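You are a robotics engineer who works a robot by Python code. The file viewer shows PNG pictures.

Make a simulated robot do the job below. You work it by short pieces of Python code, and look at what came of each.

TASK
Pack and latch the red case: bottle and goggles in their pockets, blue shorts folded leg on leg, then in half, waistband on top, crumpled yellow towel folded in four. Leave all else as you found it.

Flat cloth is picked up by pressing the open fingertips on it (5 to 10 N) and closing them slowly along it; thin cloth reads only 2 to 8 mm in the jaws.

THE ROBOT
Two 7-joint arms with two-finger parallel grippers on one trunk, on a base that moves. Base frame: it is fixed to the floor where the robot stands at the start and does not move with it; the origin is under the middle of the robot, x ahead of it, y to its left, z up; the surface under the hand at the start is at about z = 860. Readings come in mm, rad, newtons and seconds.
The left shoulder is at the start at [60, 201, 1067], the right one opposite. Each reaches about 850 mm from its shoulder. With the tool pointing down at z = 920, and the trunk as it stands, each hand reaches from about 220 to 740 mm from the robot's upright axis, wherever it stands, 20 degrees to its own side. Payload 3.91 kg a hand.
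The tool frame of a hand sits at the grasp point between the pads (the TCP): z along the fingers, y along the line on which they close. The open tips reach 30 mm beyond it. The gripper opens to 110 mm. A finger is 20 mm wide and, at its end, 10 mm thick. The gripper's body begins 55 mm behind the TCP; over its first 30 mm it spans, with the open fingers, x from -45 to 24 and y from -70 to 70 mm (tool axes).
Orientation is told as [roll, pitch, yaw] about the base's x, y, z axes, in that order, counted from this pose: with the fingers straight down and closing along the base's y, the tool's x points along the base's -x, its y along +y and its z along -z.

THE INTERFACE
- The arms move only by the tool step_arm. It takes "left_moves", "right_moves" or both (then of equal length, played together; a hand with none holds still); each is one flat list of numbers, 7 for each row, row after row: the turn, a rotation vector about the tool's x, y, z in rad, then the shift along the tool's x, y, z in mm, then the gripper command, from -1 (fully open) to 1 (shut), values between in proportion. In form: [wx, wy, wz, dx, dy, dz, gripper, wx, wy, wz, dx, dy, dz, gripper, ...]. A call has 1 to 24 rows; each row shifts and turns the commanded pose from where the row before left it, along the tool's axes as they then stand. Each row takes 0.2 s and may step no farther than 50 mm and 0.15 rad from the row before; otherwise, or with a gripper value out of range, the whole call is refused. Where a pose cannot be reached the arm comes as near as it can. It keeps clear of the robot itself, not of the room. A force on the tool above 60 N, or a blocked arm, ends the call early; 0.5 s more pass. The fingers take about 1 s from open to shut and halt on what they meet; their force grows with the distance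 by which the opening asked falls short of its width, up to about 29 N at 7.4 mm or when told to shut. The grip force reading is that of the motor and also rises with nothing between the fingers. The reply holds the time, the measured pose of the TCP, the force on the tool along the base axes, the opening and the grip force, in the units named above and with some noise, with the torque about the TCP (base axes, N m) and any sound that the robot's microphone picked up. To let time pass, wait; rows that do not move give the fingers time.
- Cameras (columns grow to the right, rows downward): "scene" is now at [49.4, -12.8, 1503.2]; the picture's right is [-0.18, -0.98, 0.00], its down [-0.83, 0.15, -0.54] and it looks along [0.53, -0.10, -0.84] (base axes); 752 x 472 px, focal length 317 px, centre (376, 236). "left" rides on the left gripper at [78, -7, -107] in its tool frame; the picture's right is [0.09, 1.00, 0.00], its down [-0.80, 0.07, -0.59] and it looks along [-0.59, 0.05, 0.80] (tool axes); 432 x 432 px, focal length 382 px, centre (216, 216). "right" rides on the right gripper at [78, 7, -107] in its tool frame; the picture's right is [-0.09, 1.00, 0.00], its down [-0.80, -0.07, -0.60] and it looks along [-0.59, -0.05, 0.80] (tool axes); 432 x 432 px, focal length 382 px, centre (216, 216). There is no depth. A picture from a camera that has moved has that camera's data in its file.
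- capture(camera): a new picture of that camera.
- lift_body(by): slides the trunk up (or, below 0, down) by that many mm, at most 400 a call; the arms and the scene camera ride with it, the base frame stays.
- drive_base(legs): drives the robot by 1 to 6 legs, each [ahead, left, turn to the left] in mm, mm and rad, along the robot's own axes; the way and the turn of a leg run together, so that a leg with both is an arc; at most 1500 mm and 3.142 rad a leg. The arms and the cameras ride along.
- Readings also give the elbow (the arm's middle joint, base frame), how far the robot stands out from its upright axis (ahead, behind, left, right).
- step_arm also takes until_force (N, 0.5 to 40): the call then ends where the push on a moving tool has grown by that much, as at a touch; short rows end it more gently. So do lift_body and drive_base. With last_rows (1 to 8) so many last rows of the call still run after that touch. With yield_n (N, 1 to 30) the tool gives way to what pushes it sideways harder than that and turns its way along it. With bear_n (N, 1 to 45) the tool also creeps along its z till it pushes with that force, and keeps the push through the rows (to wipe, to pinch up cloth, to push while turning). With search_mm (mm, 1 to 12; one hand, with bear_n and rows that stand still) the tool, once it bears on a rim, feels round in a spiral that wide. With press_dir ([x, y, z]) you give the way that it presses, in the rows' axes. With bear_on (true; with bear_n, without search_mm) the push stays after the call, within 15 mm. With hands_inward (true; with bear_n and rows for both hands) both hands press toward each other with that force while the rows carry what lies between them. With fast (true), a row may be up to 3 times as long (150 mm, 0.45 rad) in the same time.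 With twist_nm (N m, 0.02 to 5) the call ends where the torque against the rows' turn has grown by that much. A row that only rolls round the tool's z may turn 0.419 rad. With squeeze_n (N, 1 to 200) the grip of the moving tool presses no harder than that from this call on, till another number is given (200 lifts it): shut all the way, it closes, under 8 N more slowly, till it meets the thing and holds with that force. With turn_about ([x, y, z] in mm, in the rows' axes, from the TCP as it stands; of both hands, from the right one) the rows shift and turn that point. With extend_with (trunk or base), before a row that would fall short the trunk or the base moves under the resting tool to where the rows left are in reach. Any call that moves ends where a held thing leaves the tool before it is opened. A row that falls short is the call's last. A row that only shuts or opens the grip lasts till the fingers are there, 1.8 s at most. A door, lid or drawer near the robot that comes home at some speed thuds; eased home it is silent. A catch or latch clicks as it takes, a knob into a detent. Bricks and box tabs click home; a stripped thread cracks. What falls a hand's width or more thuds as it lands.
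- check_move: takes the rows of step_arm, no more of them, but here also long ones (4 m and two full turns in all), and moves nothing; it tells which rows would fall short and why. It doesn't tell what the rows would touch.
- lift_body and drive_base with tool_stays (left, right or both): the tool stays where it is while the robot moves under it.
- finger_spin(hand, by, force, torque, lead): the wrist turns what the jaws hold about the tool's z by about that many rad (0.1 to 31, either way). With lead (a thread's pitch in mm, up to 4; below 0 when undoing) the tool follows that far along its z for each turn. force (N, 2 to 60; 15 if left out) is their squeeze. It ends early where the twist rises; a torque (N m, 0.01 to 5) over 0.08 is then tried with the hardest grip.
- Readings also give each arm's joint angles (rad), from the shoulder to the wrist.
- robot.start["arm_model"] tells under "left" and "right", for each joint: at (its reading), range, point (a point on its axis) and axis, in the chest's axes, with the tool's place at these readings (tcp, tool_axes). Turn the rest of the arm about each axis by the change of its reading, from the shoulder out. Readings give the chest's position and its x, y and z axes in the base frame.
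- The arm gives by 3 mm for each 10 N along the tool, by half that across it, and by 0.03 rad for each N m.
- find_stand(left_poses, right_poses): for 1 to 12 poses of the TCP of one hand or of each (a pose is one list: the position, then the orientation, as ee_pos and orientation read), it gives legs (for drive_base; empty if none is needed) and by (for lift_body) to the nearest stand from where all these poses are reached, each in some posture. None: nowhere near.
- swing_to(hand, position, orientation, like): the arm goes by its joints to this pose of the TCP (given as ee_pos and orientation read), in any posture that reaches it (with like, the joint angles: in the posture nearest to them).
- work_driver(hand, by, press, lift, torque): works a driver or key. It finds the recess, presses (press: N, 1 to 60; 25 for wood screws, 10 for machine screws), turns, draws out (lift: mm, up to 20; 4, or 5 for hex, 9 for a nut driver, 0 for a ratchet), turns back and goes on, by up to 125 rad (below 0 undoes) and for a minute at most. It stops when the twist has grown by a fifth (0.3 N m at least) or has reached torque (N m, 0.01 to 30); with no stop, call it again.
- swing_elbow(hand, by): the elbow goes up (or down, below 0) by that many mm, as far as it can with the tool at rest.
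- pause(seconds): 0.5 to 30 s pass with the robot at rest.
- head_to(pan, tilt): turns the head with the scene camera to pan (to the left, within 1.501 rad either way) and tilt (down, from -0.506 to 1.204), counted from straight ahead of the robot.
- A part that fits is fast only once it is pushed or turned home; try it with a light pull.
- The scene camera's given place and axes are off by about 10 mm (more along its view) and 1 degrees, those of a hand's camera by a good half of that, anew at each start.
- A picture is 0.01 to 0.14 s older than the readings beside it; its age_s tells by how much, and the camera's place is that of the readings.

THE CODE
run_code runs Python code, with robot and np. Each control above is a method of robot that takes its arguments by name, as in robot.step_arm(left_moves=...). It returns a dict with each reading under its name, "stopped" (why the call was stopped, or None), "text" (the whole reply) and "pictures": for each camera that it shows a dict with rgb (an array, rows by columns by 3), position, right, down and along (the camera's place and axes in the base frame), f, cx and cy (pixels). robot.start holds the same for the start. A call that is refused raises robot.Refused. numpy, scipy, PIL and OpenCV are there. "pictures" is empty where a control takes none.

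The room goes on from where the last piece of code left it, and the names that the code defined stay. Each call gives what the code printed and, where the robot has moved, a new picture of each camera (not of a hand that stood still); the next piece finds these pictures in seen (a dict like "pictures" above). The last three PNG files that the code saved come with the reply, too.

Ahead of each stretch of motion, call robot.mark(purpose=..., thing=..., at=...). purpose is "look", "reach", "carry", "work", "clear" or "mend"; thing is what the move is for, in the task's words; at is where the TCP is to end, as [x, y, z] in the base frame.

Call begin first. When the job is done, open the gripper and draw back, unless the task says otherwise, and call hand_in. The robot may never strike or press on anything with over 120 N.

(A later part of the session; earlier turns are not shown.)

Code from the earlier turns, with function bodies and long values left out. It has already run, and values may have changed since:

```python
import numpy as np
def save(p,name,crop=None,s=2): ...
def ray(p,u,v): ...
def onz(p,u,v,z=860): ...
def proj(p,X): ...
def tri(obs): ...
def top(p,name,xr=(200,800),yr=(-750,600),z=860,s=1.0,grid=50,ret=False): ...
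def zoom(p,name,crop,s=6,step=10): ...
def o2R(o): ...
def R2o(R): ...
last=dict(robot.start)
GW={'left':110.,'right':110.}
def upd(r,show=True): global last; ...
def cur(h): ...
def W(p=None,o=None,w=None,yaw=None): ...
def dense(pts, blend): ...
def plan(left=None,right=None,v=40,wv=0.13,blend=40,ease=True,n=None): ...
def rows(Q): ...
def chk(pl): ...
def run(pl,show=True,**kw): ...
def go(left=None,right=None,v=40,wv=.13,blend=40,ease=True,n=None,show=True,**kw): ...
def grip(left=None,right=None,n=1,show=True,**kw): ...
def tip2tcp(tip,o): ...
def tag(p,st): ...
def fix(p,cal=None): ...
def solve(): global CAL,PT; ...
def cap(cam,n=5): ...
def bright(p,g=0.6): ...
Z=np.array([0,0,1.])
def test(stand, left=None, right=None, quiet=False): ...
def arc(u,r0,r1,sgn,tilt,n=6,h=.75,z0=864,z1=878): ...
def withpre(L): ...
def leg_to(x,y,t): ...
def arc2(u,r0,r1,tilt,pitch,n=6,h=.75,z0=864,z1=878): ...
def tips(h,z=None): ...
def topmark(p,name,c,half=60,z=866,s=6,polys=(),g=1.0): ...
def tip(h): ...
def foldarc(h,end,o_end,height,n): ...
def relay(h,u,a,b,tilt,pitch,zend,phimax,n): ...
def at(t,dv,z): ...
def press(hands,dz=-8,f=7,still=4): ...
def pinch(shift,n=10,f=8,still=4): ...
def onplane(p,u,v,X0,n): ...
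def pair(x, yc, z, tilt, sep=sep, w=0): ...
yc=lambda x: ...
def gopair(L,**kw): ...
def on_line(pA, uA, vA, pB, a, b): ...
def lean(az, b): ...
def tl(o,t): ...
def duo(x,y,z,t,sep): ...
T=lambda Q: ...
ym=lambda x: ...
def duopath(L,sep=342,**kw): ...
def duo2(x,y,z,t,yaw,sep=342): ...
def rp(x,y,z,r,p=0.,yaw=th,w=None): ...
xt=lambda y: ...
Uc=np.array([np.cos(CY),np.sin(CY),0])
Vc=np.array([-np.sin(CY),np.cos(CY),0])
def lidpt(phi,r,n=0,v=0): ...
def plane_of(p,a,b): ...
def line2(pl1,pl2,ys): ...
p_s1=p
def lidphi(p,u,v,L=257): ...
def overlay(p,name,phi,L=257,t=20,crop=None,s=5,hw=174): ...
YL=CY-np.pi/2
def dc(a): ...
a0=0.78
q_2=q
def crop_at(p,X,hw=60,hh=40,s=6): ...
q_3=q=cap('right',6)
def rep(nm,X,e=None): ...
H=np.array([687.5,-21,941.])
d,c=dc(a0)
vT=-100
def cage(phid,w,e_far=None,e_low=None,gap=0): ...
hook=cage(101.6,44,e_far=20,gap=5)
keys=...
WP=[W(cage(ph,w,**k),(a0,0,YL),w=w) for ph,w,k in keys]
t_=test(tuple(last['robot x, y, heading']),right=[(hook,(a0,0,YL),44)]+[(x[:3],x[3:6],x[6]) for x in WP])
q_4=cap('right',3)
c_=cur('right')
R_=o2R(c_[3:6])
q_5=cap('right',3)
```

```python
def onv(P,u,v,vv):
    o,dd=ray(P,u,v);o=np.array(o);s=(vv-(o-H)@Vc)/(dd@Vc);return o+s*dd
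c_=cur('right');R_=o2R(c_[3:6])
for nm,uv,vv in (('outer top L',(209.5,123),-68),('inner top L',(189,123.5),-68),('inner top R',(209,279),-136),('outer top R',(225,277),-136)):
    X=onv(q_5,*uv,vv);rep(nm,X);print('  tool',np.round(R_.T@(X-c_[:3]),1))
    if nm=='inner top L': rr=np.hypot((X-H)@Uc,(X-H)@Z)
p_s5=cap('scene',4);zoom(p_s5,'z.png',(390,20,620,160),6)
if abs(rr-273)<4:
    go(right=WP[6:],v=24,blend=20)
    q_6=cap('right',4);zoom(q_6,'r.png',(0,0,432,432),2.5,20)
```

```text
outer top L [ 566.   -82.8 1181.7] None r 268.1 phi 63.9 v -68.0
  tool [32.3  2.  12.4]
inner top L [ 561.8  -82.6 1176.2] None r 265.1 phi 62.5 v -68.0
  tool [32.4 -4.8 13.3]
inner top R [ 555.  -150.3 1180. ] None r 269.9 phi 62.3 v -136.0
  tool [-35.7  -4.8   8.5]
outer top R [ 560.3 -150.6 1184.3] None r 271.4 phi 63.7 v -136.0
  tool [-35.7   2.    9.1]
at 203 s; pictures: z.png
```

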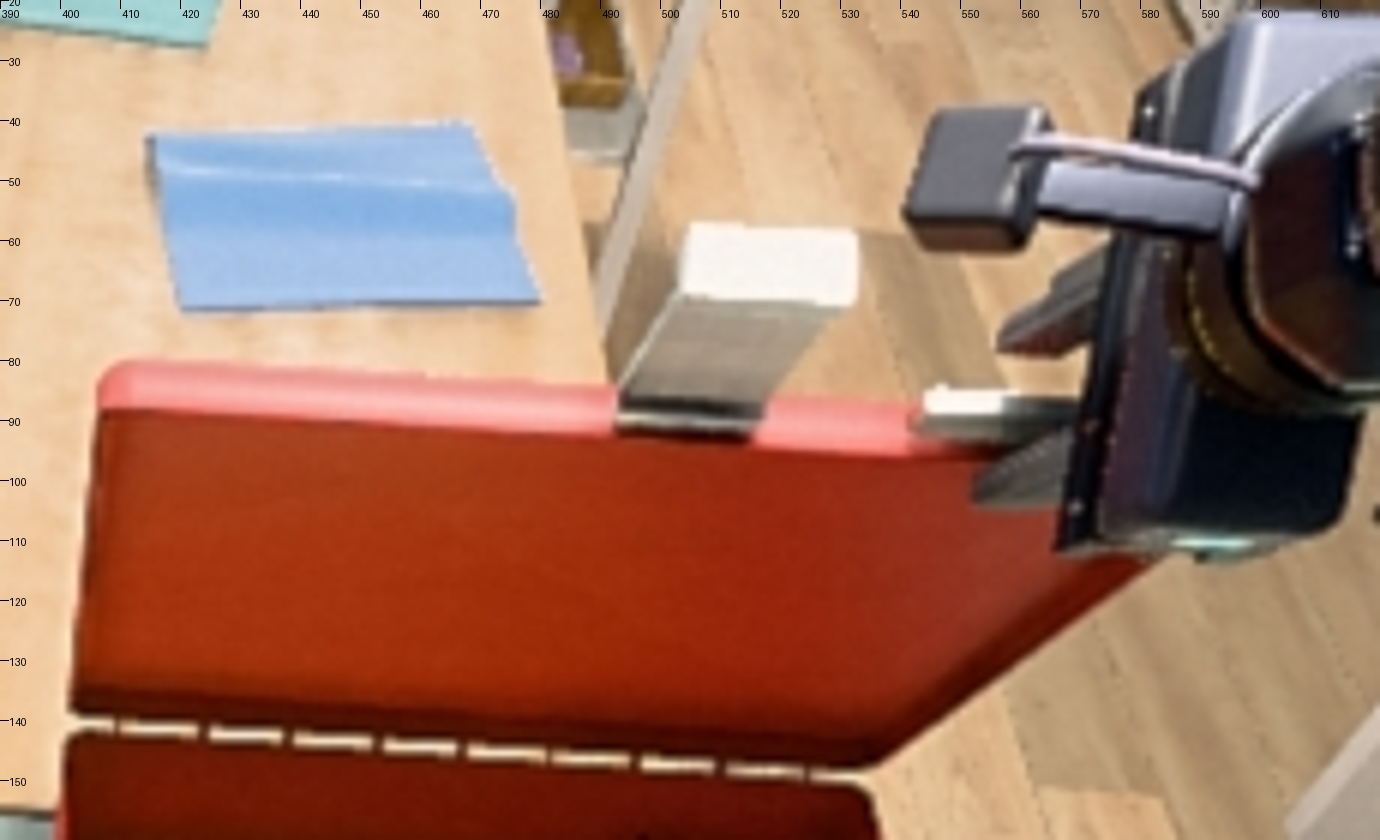

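```python
keys2=[(53,31,dict(e_far=24,gap=8)),(43,31,dict(e_low=25,gap=4)),(33,31,dict(e_low=25,gap=3)),(24,33,dict(e_low=24,gap=1)),(16,38,dict(e_low=21)),(9,42,dict(e_low=18))]
WP2=[W(cage(ph,w,**k),(a0,0,YL),w=w) for ph,w,k in keys2]
go(right=WP2,v=24,blend=20)
q_6=cap('right',4);zoom(q_6,'r.png',(0,0,432,432),2.5,20)
p_s6=cap('scene',4);zoom(p_s6,'z.png',(380,130,620,270),6)
```

```text
t 209.1 stopped: None
  left [418.9, 618.4, 1060.4] [0.106, -0.098, -1.203] F [-0.1, 0.2, -0.3] w 59.9 gf 0.2
  right [419.9, -106.9, 1012.2] [0.78, 0.002, -1.628] F [-0.1, 0.5, -2.9] w 41.8 gf 0.6
  >> right joints allow a turn about the tool's z of: [0.698, -5.934] | stops so far: 1
at 209 s; pictures: scene, right, r.png, z.png
```

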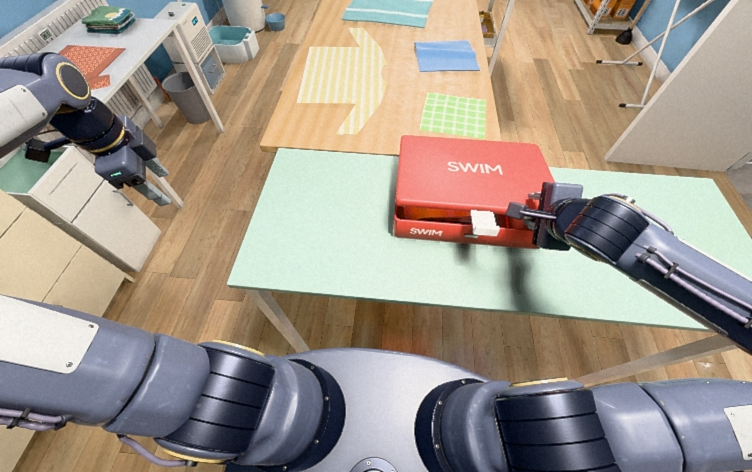

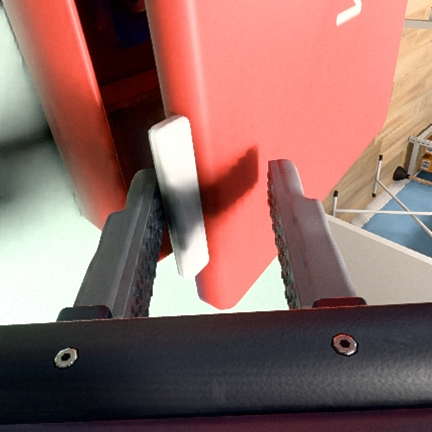

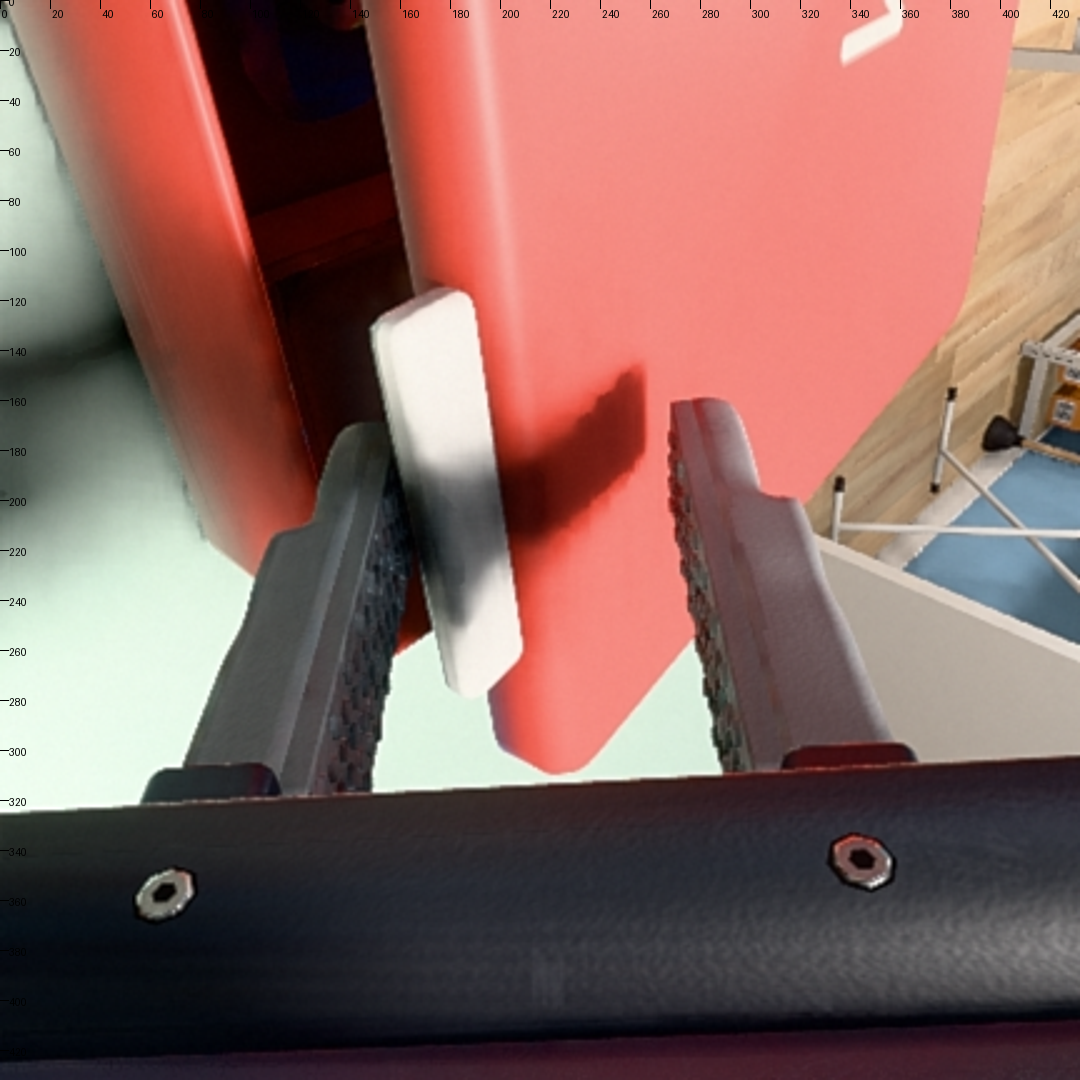

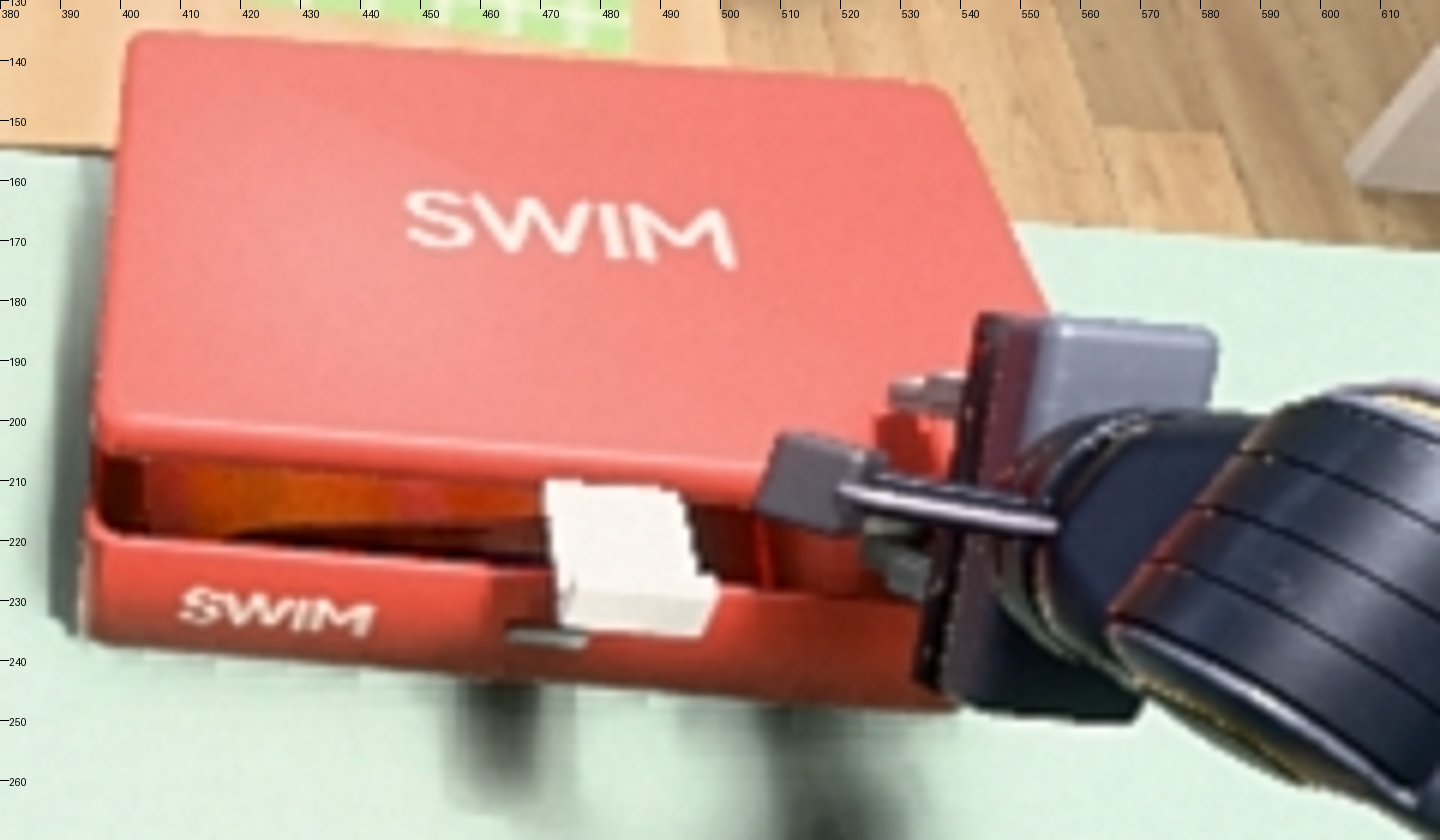

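```python
c_=cur('right');R_=o2R(c_[3:6])
for nm,uv,vv in (('outer top L',(154,132),-68),('base top L',(188,115),-68),('outer top R',(186,281),-136),('base top R',(209.5,261),-136)):
    X=onv(q_6,*uv,vv);rep(nm,X);print('  tool',np.round(R_.T@(X-c_[:3]),1),'U',round((X-H)@Uc,1))
# front wall's top edge and bottom edge
for uv in ((76,10),(100,98),(126,188)):
    X=onz(q_6,*uv,941);print('rim',np.round(X,1),round((X-H)@Uc,1))
X=line2(plane_of(q_6,(76,10),(126,188)),plane_of(p_s1,(405,221),(545,232)),[-110])[0];print('rim tri',X,(X-H)@Uc)
X=line2(plane_of(q_6,(147,5),(166,112)),plane_of(p_s6,(410,206),(500,213.2)),[-70])[0];rep('lid lower edge',X)
print('lower tip',c_[:3]+R_@[0,-20.9,30],(c_[:3]+R_@[0,-20.9,30]-H)@Uc)
for ph,e in ((9,18),(0,12),(0,13),(-1,12)):
    t_=cage(ph,42,e_low=e);print(ph,e,t_,(t_+R_@[0,-21,30]-H)@Uc)
```

```text
outer top L [417.3 -75.  993.7] None r 272.2 phi 11.2 v -68.0
  tool [ 31.6 -16.2  10.1] U -267.1
base top L [433.1 -75.8 992.5] None r 256.5 phi 11.6 v -68.0
  tool [31.7 -5.8 22.1] U -251.2
outer top R [ 413.3 -142.9  995.5] None r 273.0 phi 11.5 v -136.0
  tool [-36.4 -14.9   8.6] U -267.5
base top R [ 428.4 -143.7  994.4] None r 257.9 phi 11.9 v -136.0
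  tool [-36.3  -4.9  20.1] U -252.4
rim [429.3 -44.  941. ] -256.7
rim [427.3 -77.4 941. ] -256.9
rim [ 425.4 -123.3  941. ] -256.4
rim tri [ 430.5 -110.   931.9] -252.0266996915315
lid lower edge [ 418.1  -70.  1001.6] None r 273.3 phi 12.8 v -62.9
lower tip [ 426.134 -107.185  976.174] -256.53291900653966
9 18 [ 420.29  -107.228 1011.945] -256.1974229724326
0 12 [ 411.938 -106.793  973.565] -264.56035483036356
0 13 [ 412.641 -106.83   972.854] -263.8570754111632
-1 12 [ 411.893 -106.791  968.8  ] -264.60603764024484
at 209 s; pictures: none, as the robot has not moved
```

```python
go(right=[W(cage(4,42,e_low=14),(a0,0,YL)),W(cage(-1.0,42,e_low=12),(a0,0,YL))],v=8,blend=10)
q_7=cap('right',4);zoom(q_7,'r.png',(0,0,432,432),2.5,20)
p_s7=cap('scene',5);zoom(p_s7,'z.png',(380,130,620,270),6)
```

```text
t 210.7 stopped: None
  left [419.0, 618.4, 1060.6] [0.106, -0.098, -1.203] F [-0.1, 0.1, -0.4] w 59.9 gf 0.0
  right [411.8, -106.4, 969.3] [0.78, 0.0, -1.62] F [0.0, 1.2, -1.5] w 41.6 gf 0.0
  >> right joints allow a turn about the tool's z of: [0.873, -6.283] | heard: thud | stops so far: 1
at 211 s; pictures: scene, right, r.png, z.png
```

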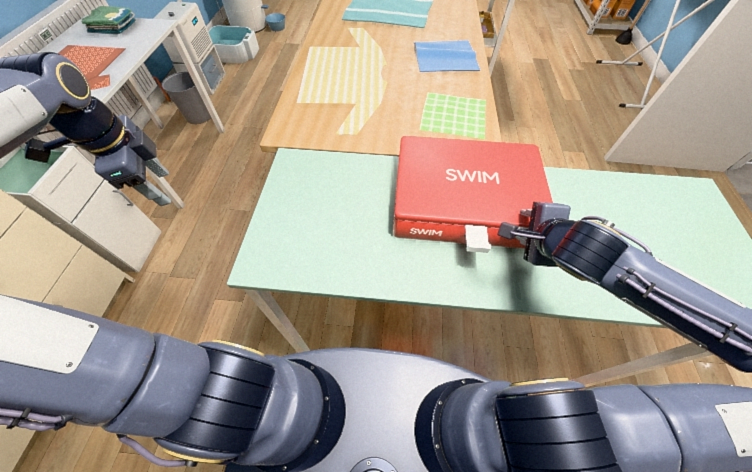

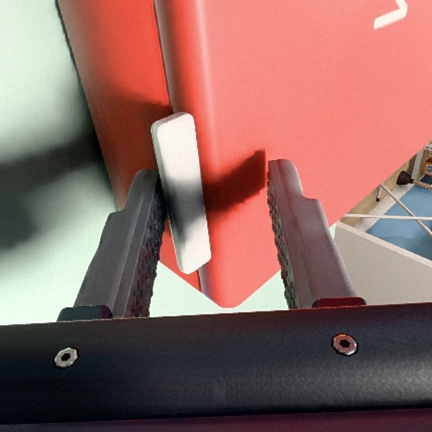

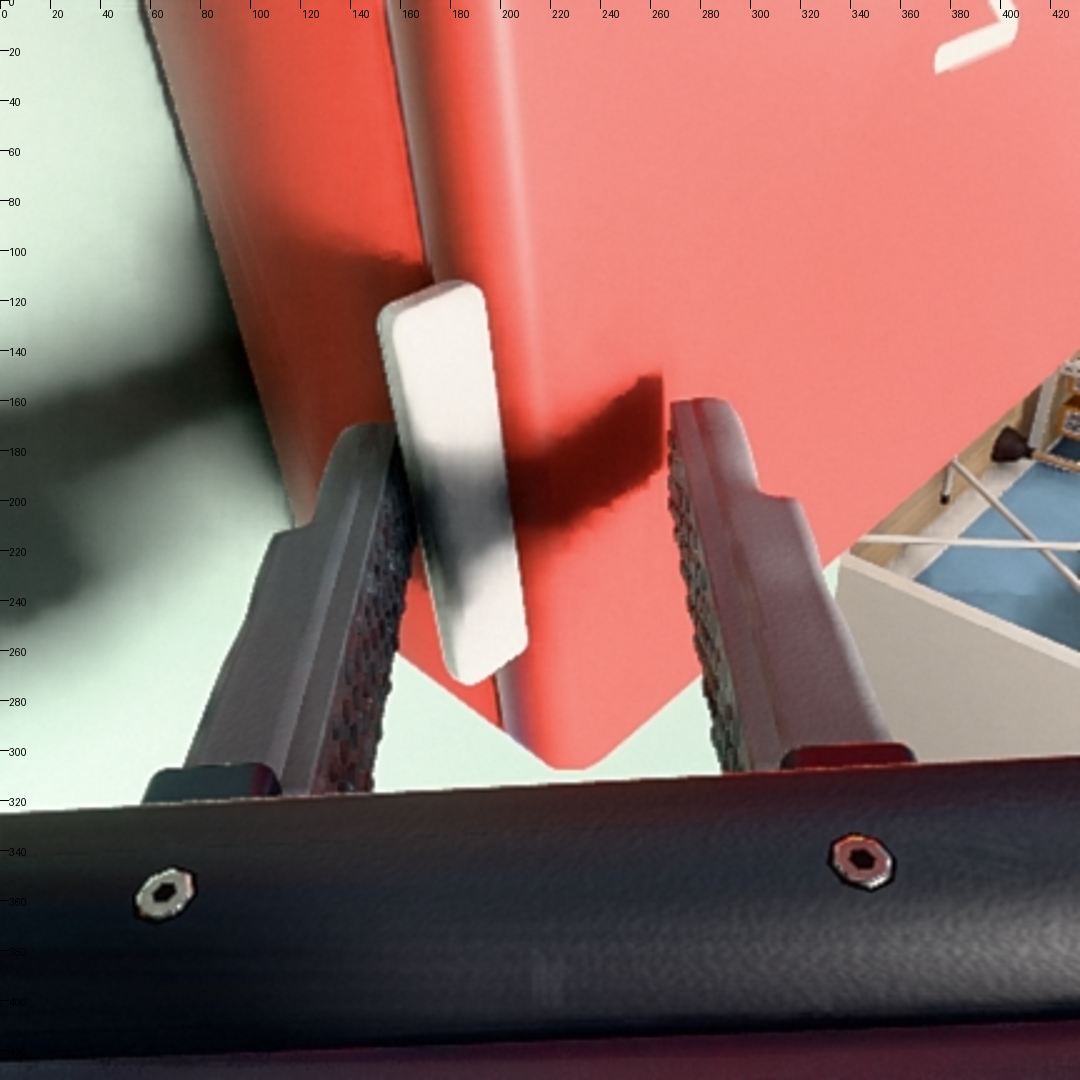

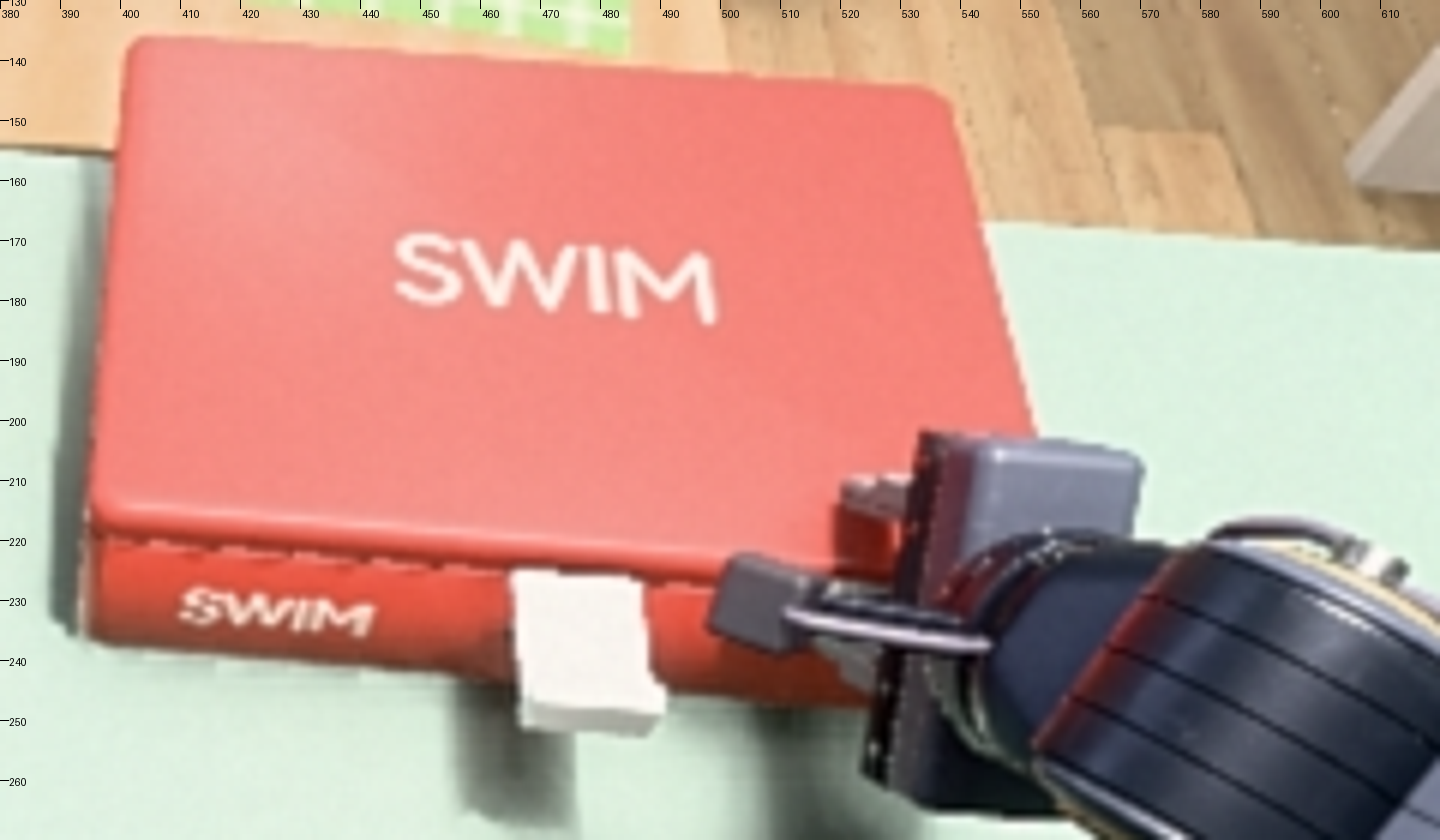

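```python
def uvz(X): Y=np.array(X)-H;return np.round([Y@Uc,Y@Vc,X[2]],1)
for uv,z in (((465,225),949),((487,226),949),((467,248),955),((491,249),955),((467,251.5),940),((488,252.5),940)):
    print(uv,uvz(onz(p_s7,*uv,z)))
def cp(u,v,z): return np.array([H[0],H[1],0])+u*Uc+v*Vc+z*Z
c_=cur('right');p0=c_[:3]
oR=(a0,0,YL);oL=(0,-0.2,-1.2)
preR=tip2tcp(cp(-303,0,974),oR);preL=tip2tcp(cp(-195,88,975),oL)
robot.mark(purpose='reach',thing="red case's hasp, and its lid to steady it",at=[float(x) for x in preR])
l0=cur('left')
fr=[0.1,0.35,0.8,1]
LW=[W(l0[:3]+(preL-l0[:3])*f+Z*20*np.sin(np.pi*f),l0[3:6]+(np.array(oL)-l0[3:6])*f,w=60) for f in fr]
RW=[W(p0-24*d,w=42),W(tip2tcp(cp(-290,-85,992),oR),w=28),W(tip2tcp(cp(-303,-15,988),oR),w=0),W(preR,oR,w=0)]
pl=plan(left=LW,right=RW,v=42,blend=15)
chk(pl);print(np.round(pl['right'][:,[0,1,2,6]]))
PL=pl
```

```text
(465, 225) [-263.8   23.2  949. ]
(487, 226) [-261.7  -23.3  949. ]
(467, 248) [-324.7   24.1  955. ]
(491, 249) [-322.2  -23.8  955. ]
(467, 251.5) [-323.7   20.3  940. ]
(488, 252.5) [-321.8  -22.4  940. ]
rows 15 every row is in reach
[[ 412. -106.  969.   42.]
 [ 406. -106.  976.   42.]
 [ 394. -105.  987.   41.]
 [ 387. -100.  996.   37.]
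 [ 381.  -95. 1004.   33.]
 [ 374.  -91. 1011.   29.]
 [ 371.  -81. 1013.   24.]
 [ 370.  -69. 1012.   20.]
 [ 368.  -58. 1012.   15.]
 [ 367.  -46. 1011.   11.]
 [ 365.  -35. 1010.    6.]
 [ 364.  -23. 1010.    2.]
 [ 363.  -16. 1006.    0.]
 [ 364.  -10. 1001.    0.]
 [ 364.   -6.  997.    0.]
 [ 364.   -4.  995.    0.]]
at 211 s; pictures: scene
```

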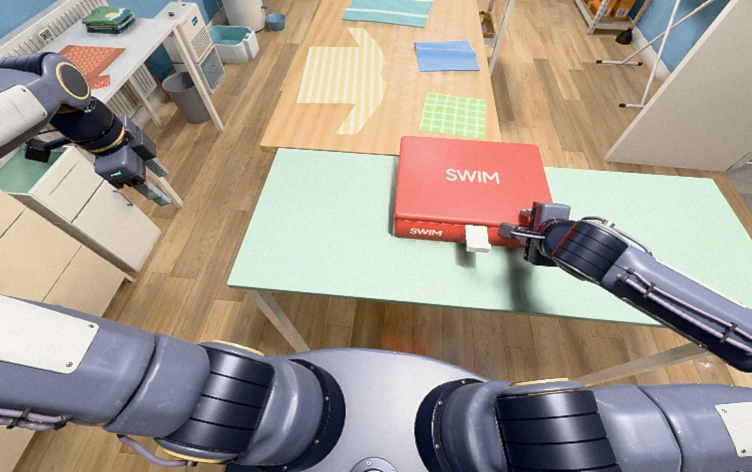

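```python
run(PL)
q_8=cap('right',4);zoom(q_8,'r.png',(0,0,432,432),2.5,20)
l_8=cap('left',4);zoom(l_8,'l.png',(0,0,432,432),2,20)
p_s8=cap('scene',4)
```

```text
t 214.9 stopped: None
  left [497.1, 83.5, 1006.2] [0.0, -0.201, -1.196] F [-0.1, 0.3, -0.4] w 59.9 gf 0.1
  right [364.2, -4.0, 995.6] [0.775, 0.002, -1.625] F [0.1, 0.8, -1.2] w 0.0 gf 22.8
  >> left joints allow a turn about the tool's z of: [2.967, -4.189] | right joints allow a turn about the tool's z of: [0.0, -6.283] | stops so far: 1
at 215 s; pictures: scene, right, left, r.png, l.png
```

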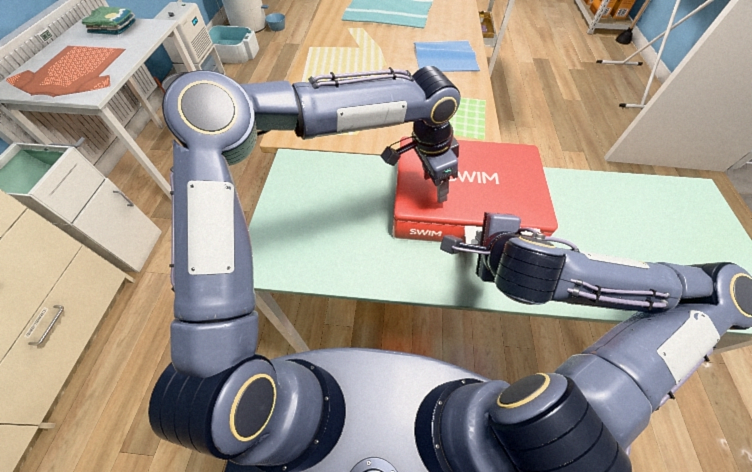

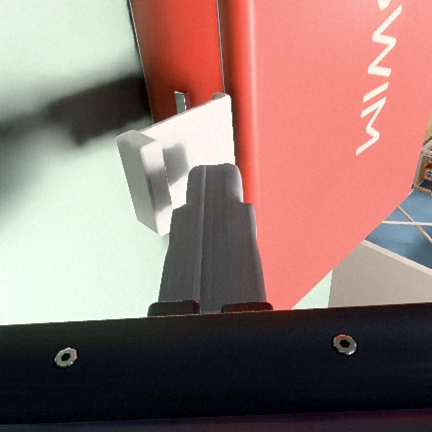

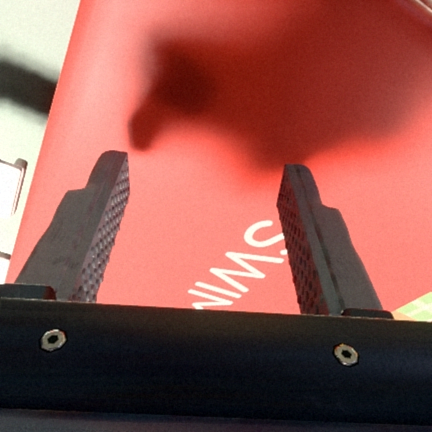

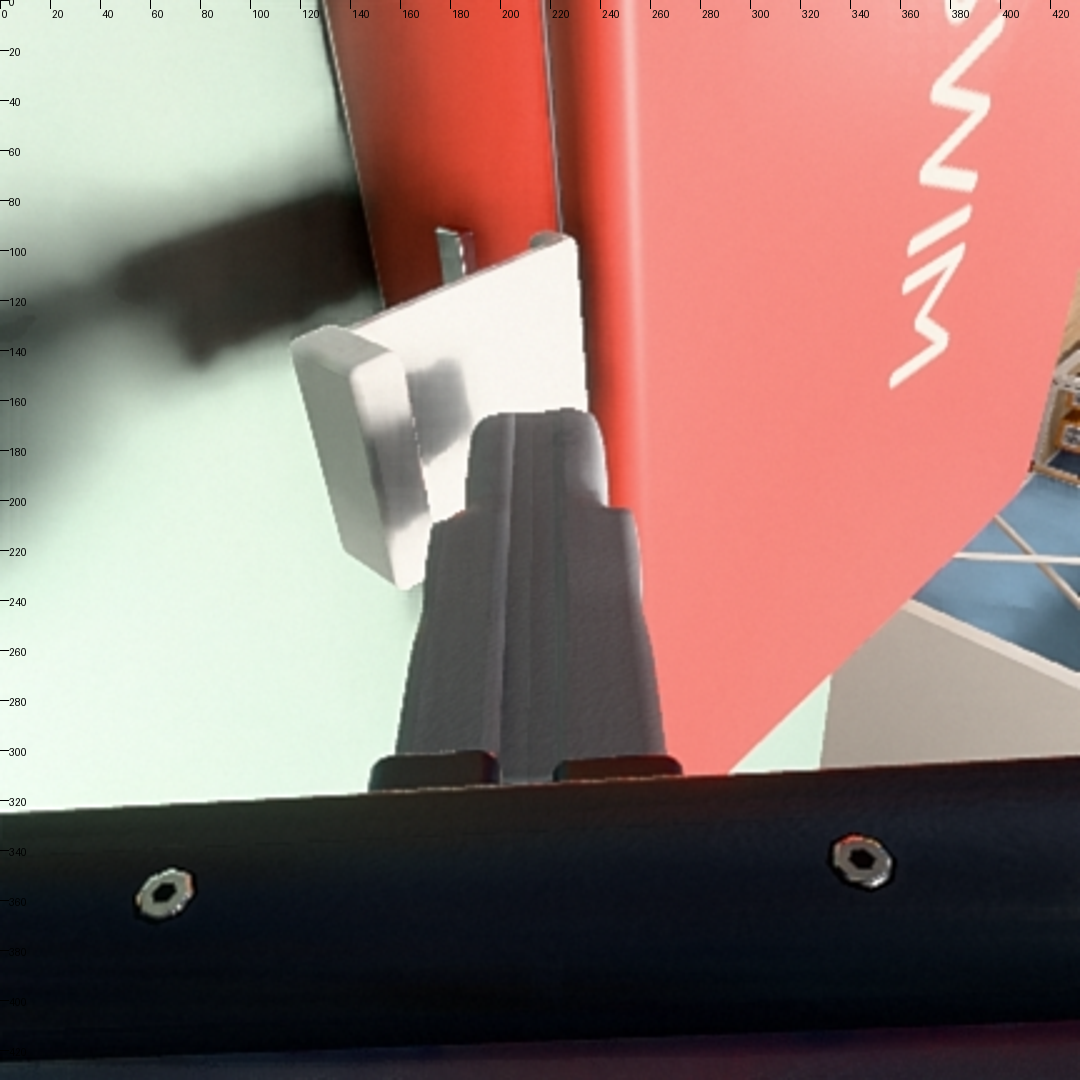

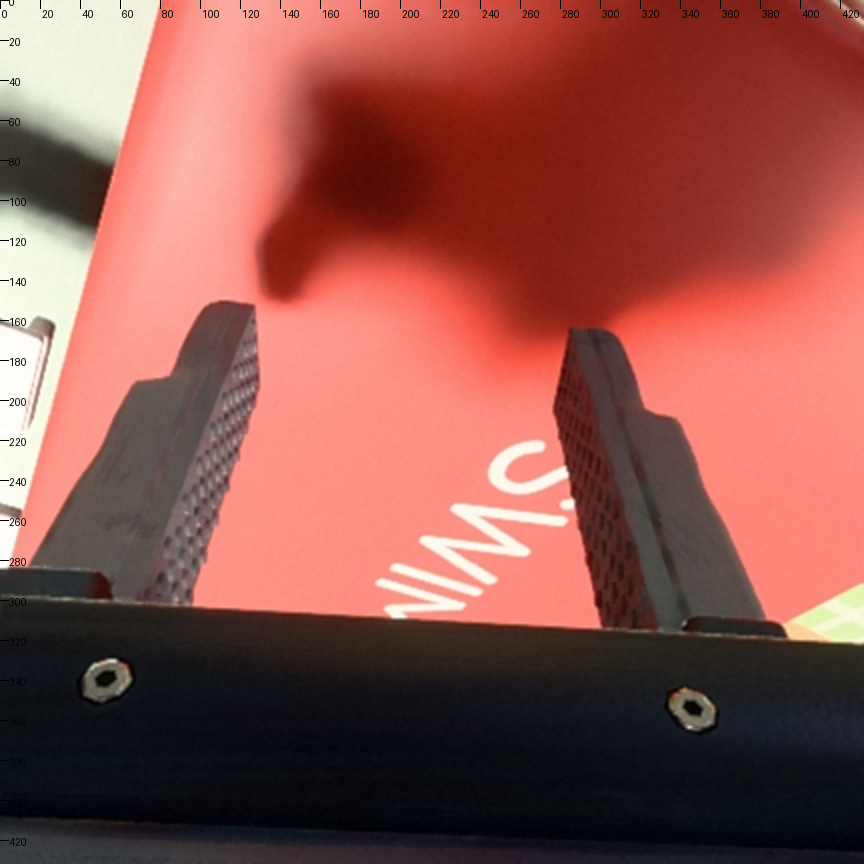

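```python
zoom(q_8,'r.png',(105,75,255,245),7,10)
for nm,uv,vv in (('hinge cyl centre',(220,97),22),('plate top at hinge',(229,95.5),22),('plate top at lip',(141,132),22),('lip top outer',(140,149),22),('lip top inner',(160,140),22),('hook bottom outer',(116,137),22),('hook bottom inner',(134,129),22),('lip top outer R',(159,236),-22),('hook bottom outer R',(137,220),-22),('catch top wall',(189,93),16),('catch top front',(183,93),16),('catch bottom front',(174.5,91),16)):
    print(nm,uvz(onv(q_8,*uv,vv)))
print('tri lip corner L',uvz(tri([(q_8,140,149),(p_s7,467,248)])[0]),'R',uvz(tri([(q_8,159,236),(p_s7,491,249)])[0]))
print('tri hinge',tri([(q_8,229,95.5),(p_s7,465,225),(l_8,24,167)]), uvz(tri([(q_8,229,95.5),(p_s7,465,225),(l_8,24,167)])[0]))
print(last['right_joint angles'])
def hp(psi,rho,al=a0,extra=0):
    psi=np.radians(psi);m=np.array([-np.sin(psi),np.cos(psi)]);e=np.array([-np.cos(psi),-np.sin(psi)])
    off=3+8.5*abs(np.cos(al)*m[0]+np.sin(al)*m[1])+extra
    x=np.array([-265,946])+rho*e+off*m
    return tip2tcp(cp(x[0],0,x[1]),(al,0,YL))
for al in (0.78,0.95):
    test(tuple(last['robot x, y, heading']),right=[(hp(ps,38,a0+(al-a0)*ps/90),(a0+(al-a0)*ps/90,0,YL),0) for ps in (0,20,40,60,80,95)])
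```

```text
hinge cyl centre [-274.1   22.   952.2]
plate top at hinge [-270.5   22.   954.4]
plate top at lip [-318.8   22.   953.1]
lip top outer [-327.9   22.   965.4]
lip top inner [-318.8   22.   965.5]
hook bottom outer [-327.5   22.   948.6]
hook bottom inner [-318.8   22.   948.2]
lip top outer R [-326.1  -22.   961.3]
hook bottom outer R [-325.6  -22.   943.6]
catch top wall [-266.8   16.   920.8]
catch top front [-268.5   16.   917.9]
catch bottom front [-268.9   16.   911.2]
tri lip corner L [-337.7   30.3  979.3] R [-326.6  -21.2  962.2]
tri hinge (array([425.511,  13.85 , 946.93 ]), [array([-0.7, -5.6]), array([0.7, 0.5]), array([-0. ,  2.7])]) [-263.4   21.2  946.9]
[0.88, 1.325, 1.803, 2.539, -2.012, 1.834, 3.019]
(-5.1, 182.9, -0.058) every row is in reach
(-5.1, 182.9, -0.058) every row is in reach
at 215 s; pictures: scene, r.png
```

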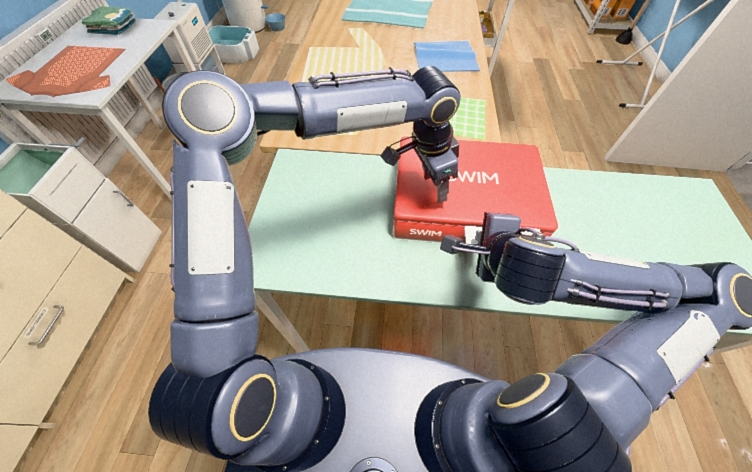

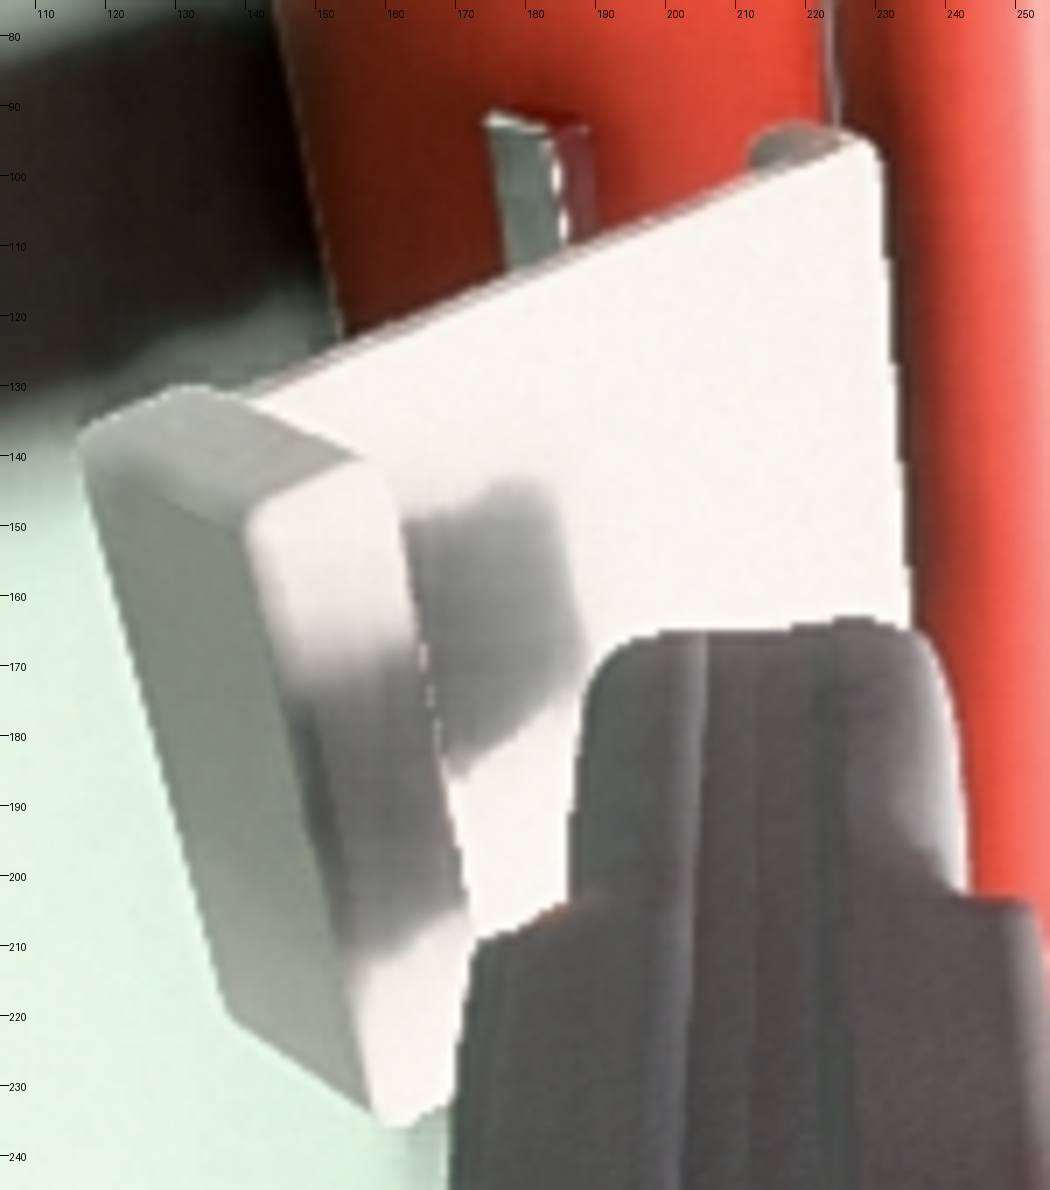

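```python
def hp(psi,al,rho=51.5,extra=0):
    ps=np.radians(psi);m=np.array([-np.sin(ps),np.cos(ps)]);e=np.array([-np.cos(ps),-np.sin(ps)])
    off=15.5+7*max(0,np.cos(al)*m[0]+np.sin(al)*m[1])+extra
    x=np.array([-266,946])+rho*e+off*m
    return tip2tcp(cp(x[0],0,x[1]),(al,0,YL))
alf=lambda ps:a0+(0.95-a0)*min(1,ps/68)
t_=test(tuple(last['robot x, y, heading']),right=[(hp(ps,alf(ps)),(alf(ps),0,YL),0) for ps in (0,20,40,60,80,100)])
assert 'every row' in t_
robot.mark(purpose='work',thing="red case's hasp",at=[float(x) for x in hp(90,0.95)])
pss=(0,12,24,36,48,58,66)
RW=[W(hp(ps,alf(ps),extra=(2 if ps==0 else 0)),(alf(ps),0,YL)) for ps in pss]
l0=cur('left')[:3];l1=tip2tcp(cp(-195,88,960.5),oL)
LW=[W(l0+(l1-l0)*(i+1)/len(pss),oL) for i in range(len(pss))]
go(left=LW,right=RW,v=11,blend=8)
r=upd(robot.step_arm(left_moves=[0,0,0,0,0,0,float(1-GW['left']/55)]*6,bear_n=26,bear_on=True))
q_9=cap('right',4);zoom(q_9,'r.png',(0,0,432,432),2.5,20)
```

```text
(-5.1, 182.9, -0.058) right hand would fall short: row 3 (row 3: joint 4, 7 at its end (1 is at the shoulder); short by 11.0 mm and 0.035 rad; another posture of the arm reaches the last pose; with extend_with the robot looks for a place from which the rows are in reach)
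Traceback (most recent call last):
  File "code107", line 8, in <module>
    assert 'every row' in t_
           ^^^^^^^^^^^^^^^^^
AssertionError
at 215 s; pictures: scene
```

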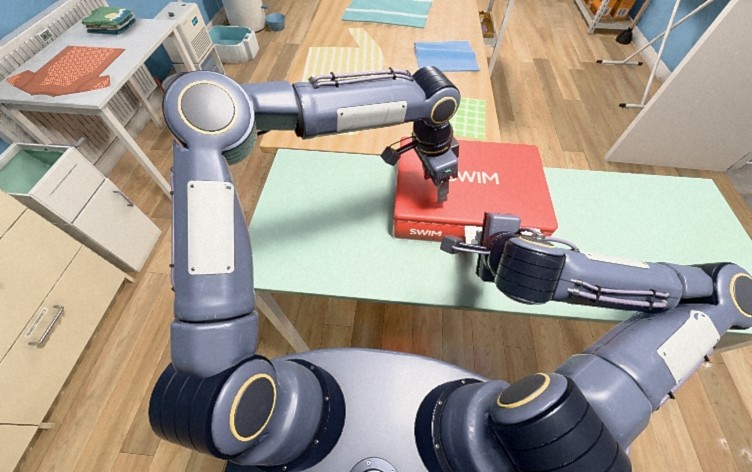

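```python
def hp(psi,al,rho=51.5,extra=0,dy=0):
    ps=np.radians(psi);m=np.array([-np.sin(ps),np.cos(ps)]);e=np.array([-np.cos(ps),-np.sin(ps)])
    off=15.5+7*max(0,np.cos(al)*m[0]+np.sin(al)*m[1])+extra
    x=np.array([-266,946])+rho*e+off*m
    return tip2tcp(cp(x[0],0,x[1]),(al,0,YL+dy))
PS=(0,12,24,36,48,58,66,78,90,100)
for nm,als,dy in (('const',[.78]*10,0),('late',[.76,.74,.72,.72,.75,.8,.84,.9,.92,.92],0),('late2',[.76,.74,.72,.72,.75,.78,.82,.85,.85,.85],0),('late yaw',[.78,.78,.78,.8,.83,.87,.9,.92,.92,.92],0.12),('const yaw',[.78]*10,0.1)):
    print(nm);test(tuple(last['robot x, y, heading']),right=[(hp(ps,a,dy=dy),(a,0,YL+dy),0) for ps,a in zip(PS,als)])
```

```text
const
(-5.1, 182.9, -0.058) every row is in reach
late
(-5.1, 182.9, -0.058) every row is in reach
late2
(-5.1, 182.9, -0.058) every row is in reach
late yaw
(-5.1, 182.9, -0.058) every row is in reach
const yaw
(-5.1, 182.9, -0.058) every row is in reach
at 215 s; pictures: scene
```

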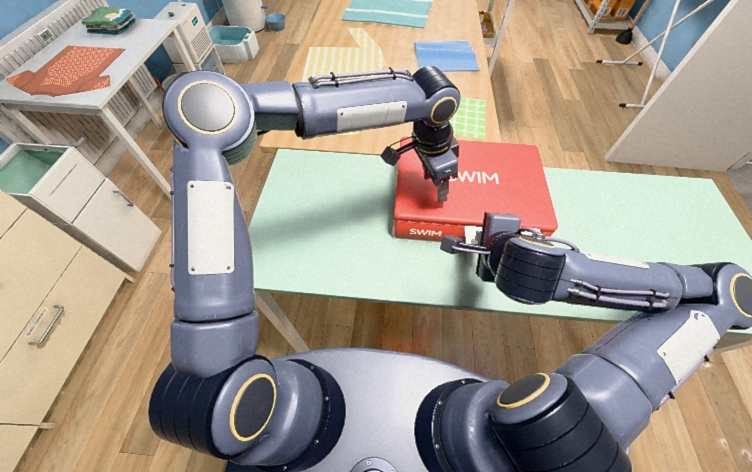

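```python
robot.mark(purpose='work',thing="red case's hasp",at=[float(x) for x in hp(90,0.9)])
pss=(0,12,24,36,48,58,66);als=(.77,.76,.76,.76,.78,.81,.85);dys=(0.01,0.02,0.03,0.04,0.05,0.05,0.05)
RW=[W(hp(ps,a,extra=(2 if ps==0 else 0),dy=dy),(a,0,YL+dy)) for ps,a,dy in zip(pss,als,dys)]
l0=cur('left')[:3];l1=tip2tcp(cp(-195,88,960.5),oL)
LW=[W(l0+(l1-l0)*(i+1)/len(pss),oL) for i in range(len(pss))]
pl=plan(left=LW,right=RW,v=11,blend=8)
t_=robot.check_move(**{h+'_moves':[float(x) for x in rows(Q).ravel()] for h,Q in pl.items()})['text'];print(t_)
assert 'every row' in t_
r=run(pl)
if not r['stopped']:
    robot.mark(purpose='work',thing="red case's lid, held down",at=[float(x) for x in l1-4*Z])
    r=upd(robot.step_arm(left_moves=[0,0,0,0,0,0,float(1-GW['left']/55)]*6,bear_n=26,bear_on=True))
q_9=cap('right',4);zoom(q_9,'r.png',(0,0,432,432),2.5,20)
```

```text
every row is in reach
t 217.4 stopped: None
  left [495.5, 82.2, 989.7] [0.0, -0.199, -1.203] F [0.0, 0.3, -0.2] w 59.9 gf 0.0
  right [364.1, -4.9, 925.4] [0.852, 0.0, -1.571] F [-0.3, 0.7, -1.7] w 0.0 gf 22.9
  >> left joints allow a turn about the tool's z of: [2.967, -4.189] | right joints allow a turn about the tool's z of: [0.524, -6.283] | stops so far: 1
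t 218.7 stopped: None
  left [495.4, 81.7, 984.9] [0.0, -0.197, -1.203] F [-3.1, 7.3, 25.7] w 59.8 gf 0.0
  right [363.6, -3.9, 925.6] [0.852, -0.002, -1.571] F [0.1, 1.3, -1.5] w 0.0 gf 22.4
  >> left joints allow a turn about the tool's z of: [2.967, -4.189] | stops so far: 1
at 219 s; pictures: scene, right, left, r.png
```

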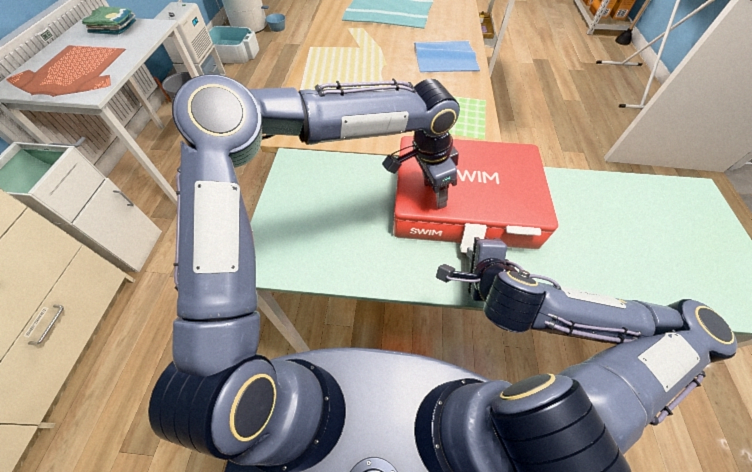

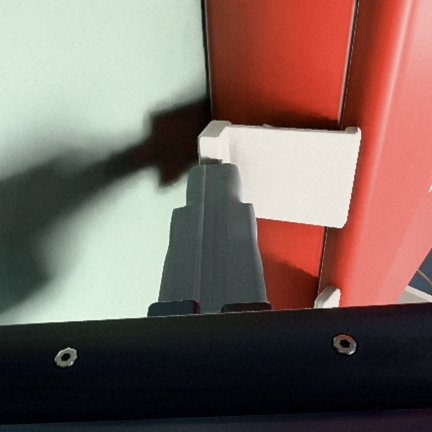

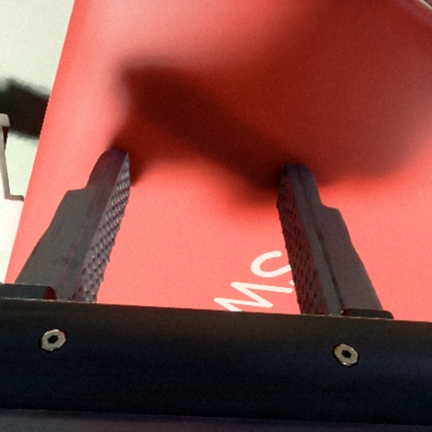

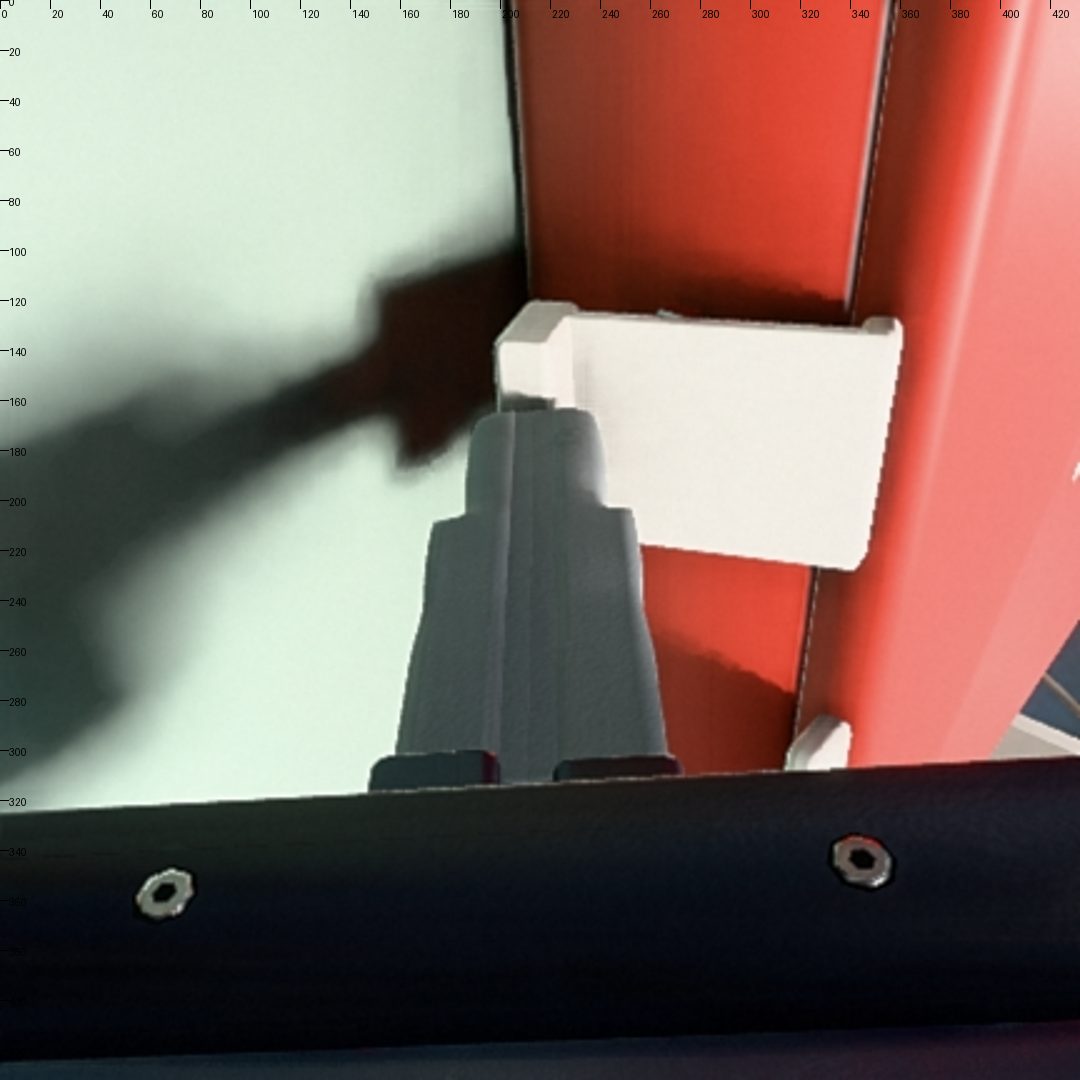

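```python
robot.mark(purpose='work',thing="red case's hasp",at=[float(x) for x in hp(90,0.92)])
e90=hp(90,0.92,rho=52.5,dy=0.02)
RW=[W(hp(78,0.9,rho=52,dy=0.035),(0.9,0,YL+0.035)),W(e90,(0.92,0,YL+0.02)),W(e90+10*Uc)]
pl=plan(right=RW,v=2.6,blend=4,ease=False);chk(pl)
r=run(pl,until_force=26)
print(uvz(tip('right')))
q_10=cap('right',4);zoom(q_10,'r.png',(0,0,432,432),2.5,20)
```

```text
rows 13 every row is in reach
t 221.6 stopped: None
  left [495.4, 81.7, 984.9] [0.002, -0.201, -1.203] F [1.0, 8.3, 25.0] w 59.8 gf 0.1
  right [383.0, -5.1, 913.0] [0.911, 0.002, -1.604] F [-21.5, 2.6, 0.7] w 0.0 gf 22.9
  >> right joints allow a turn about the tool's z of: [0.524, -6.283] | heard: click | stops so far: 1
[-281.2    0.5  894.6]
at 222 s; pictures: scene, right, r.png
```

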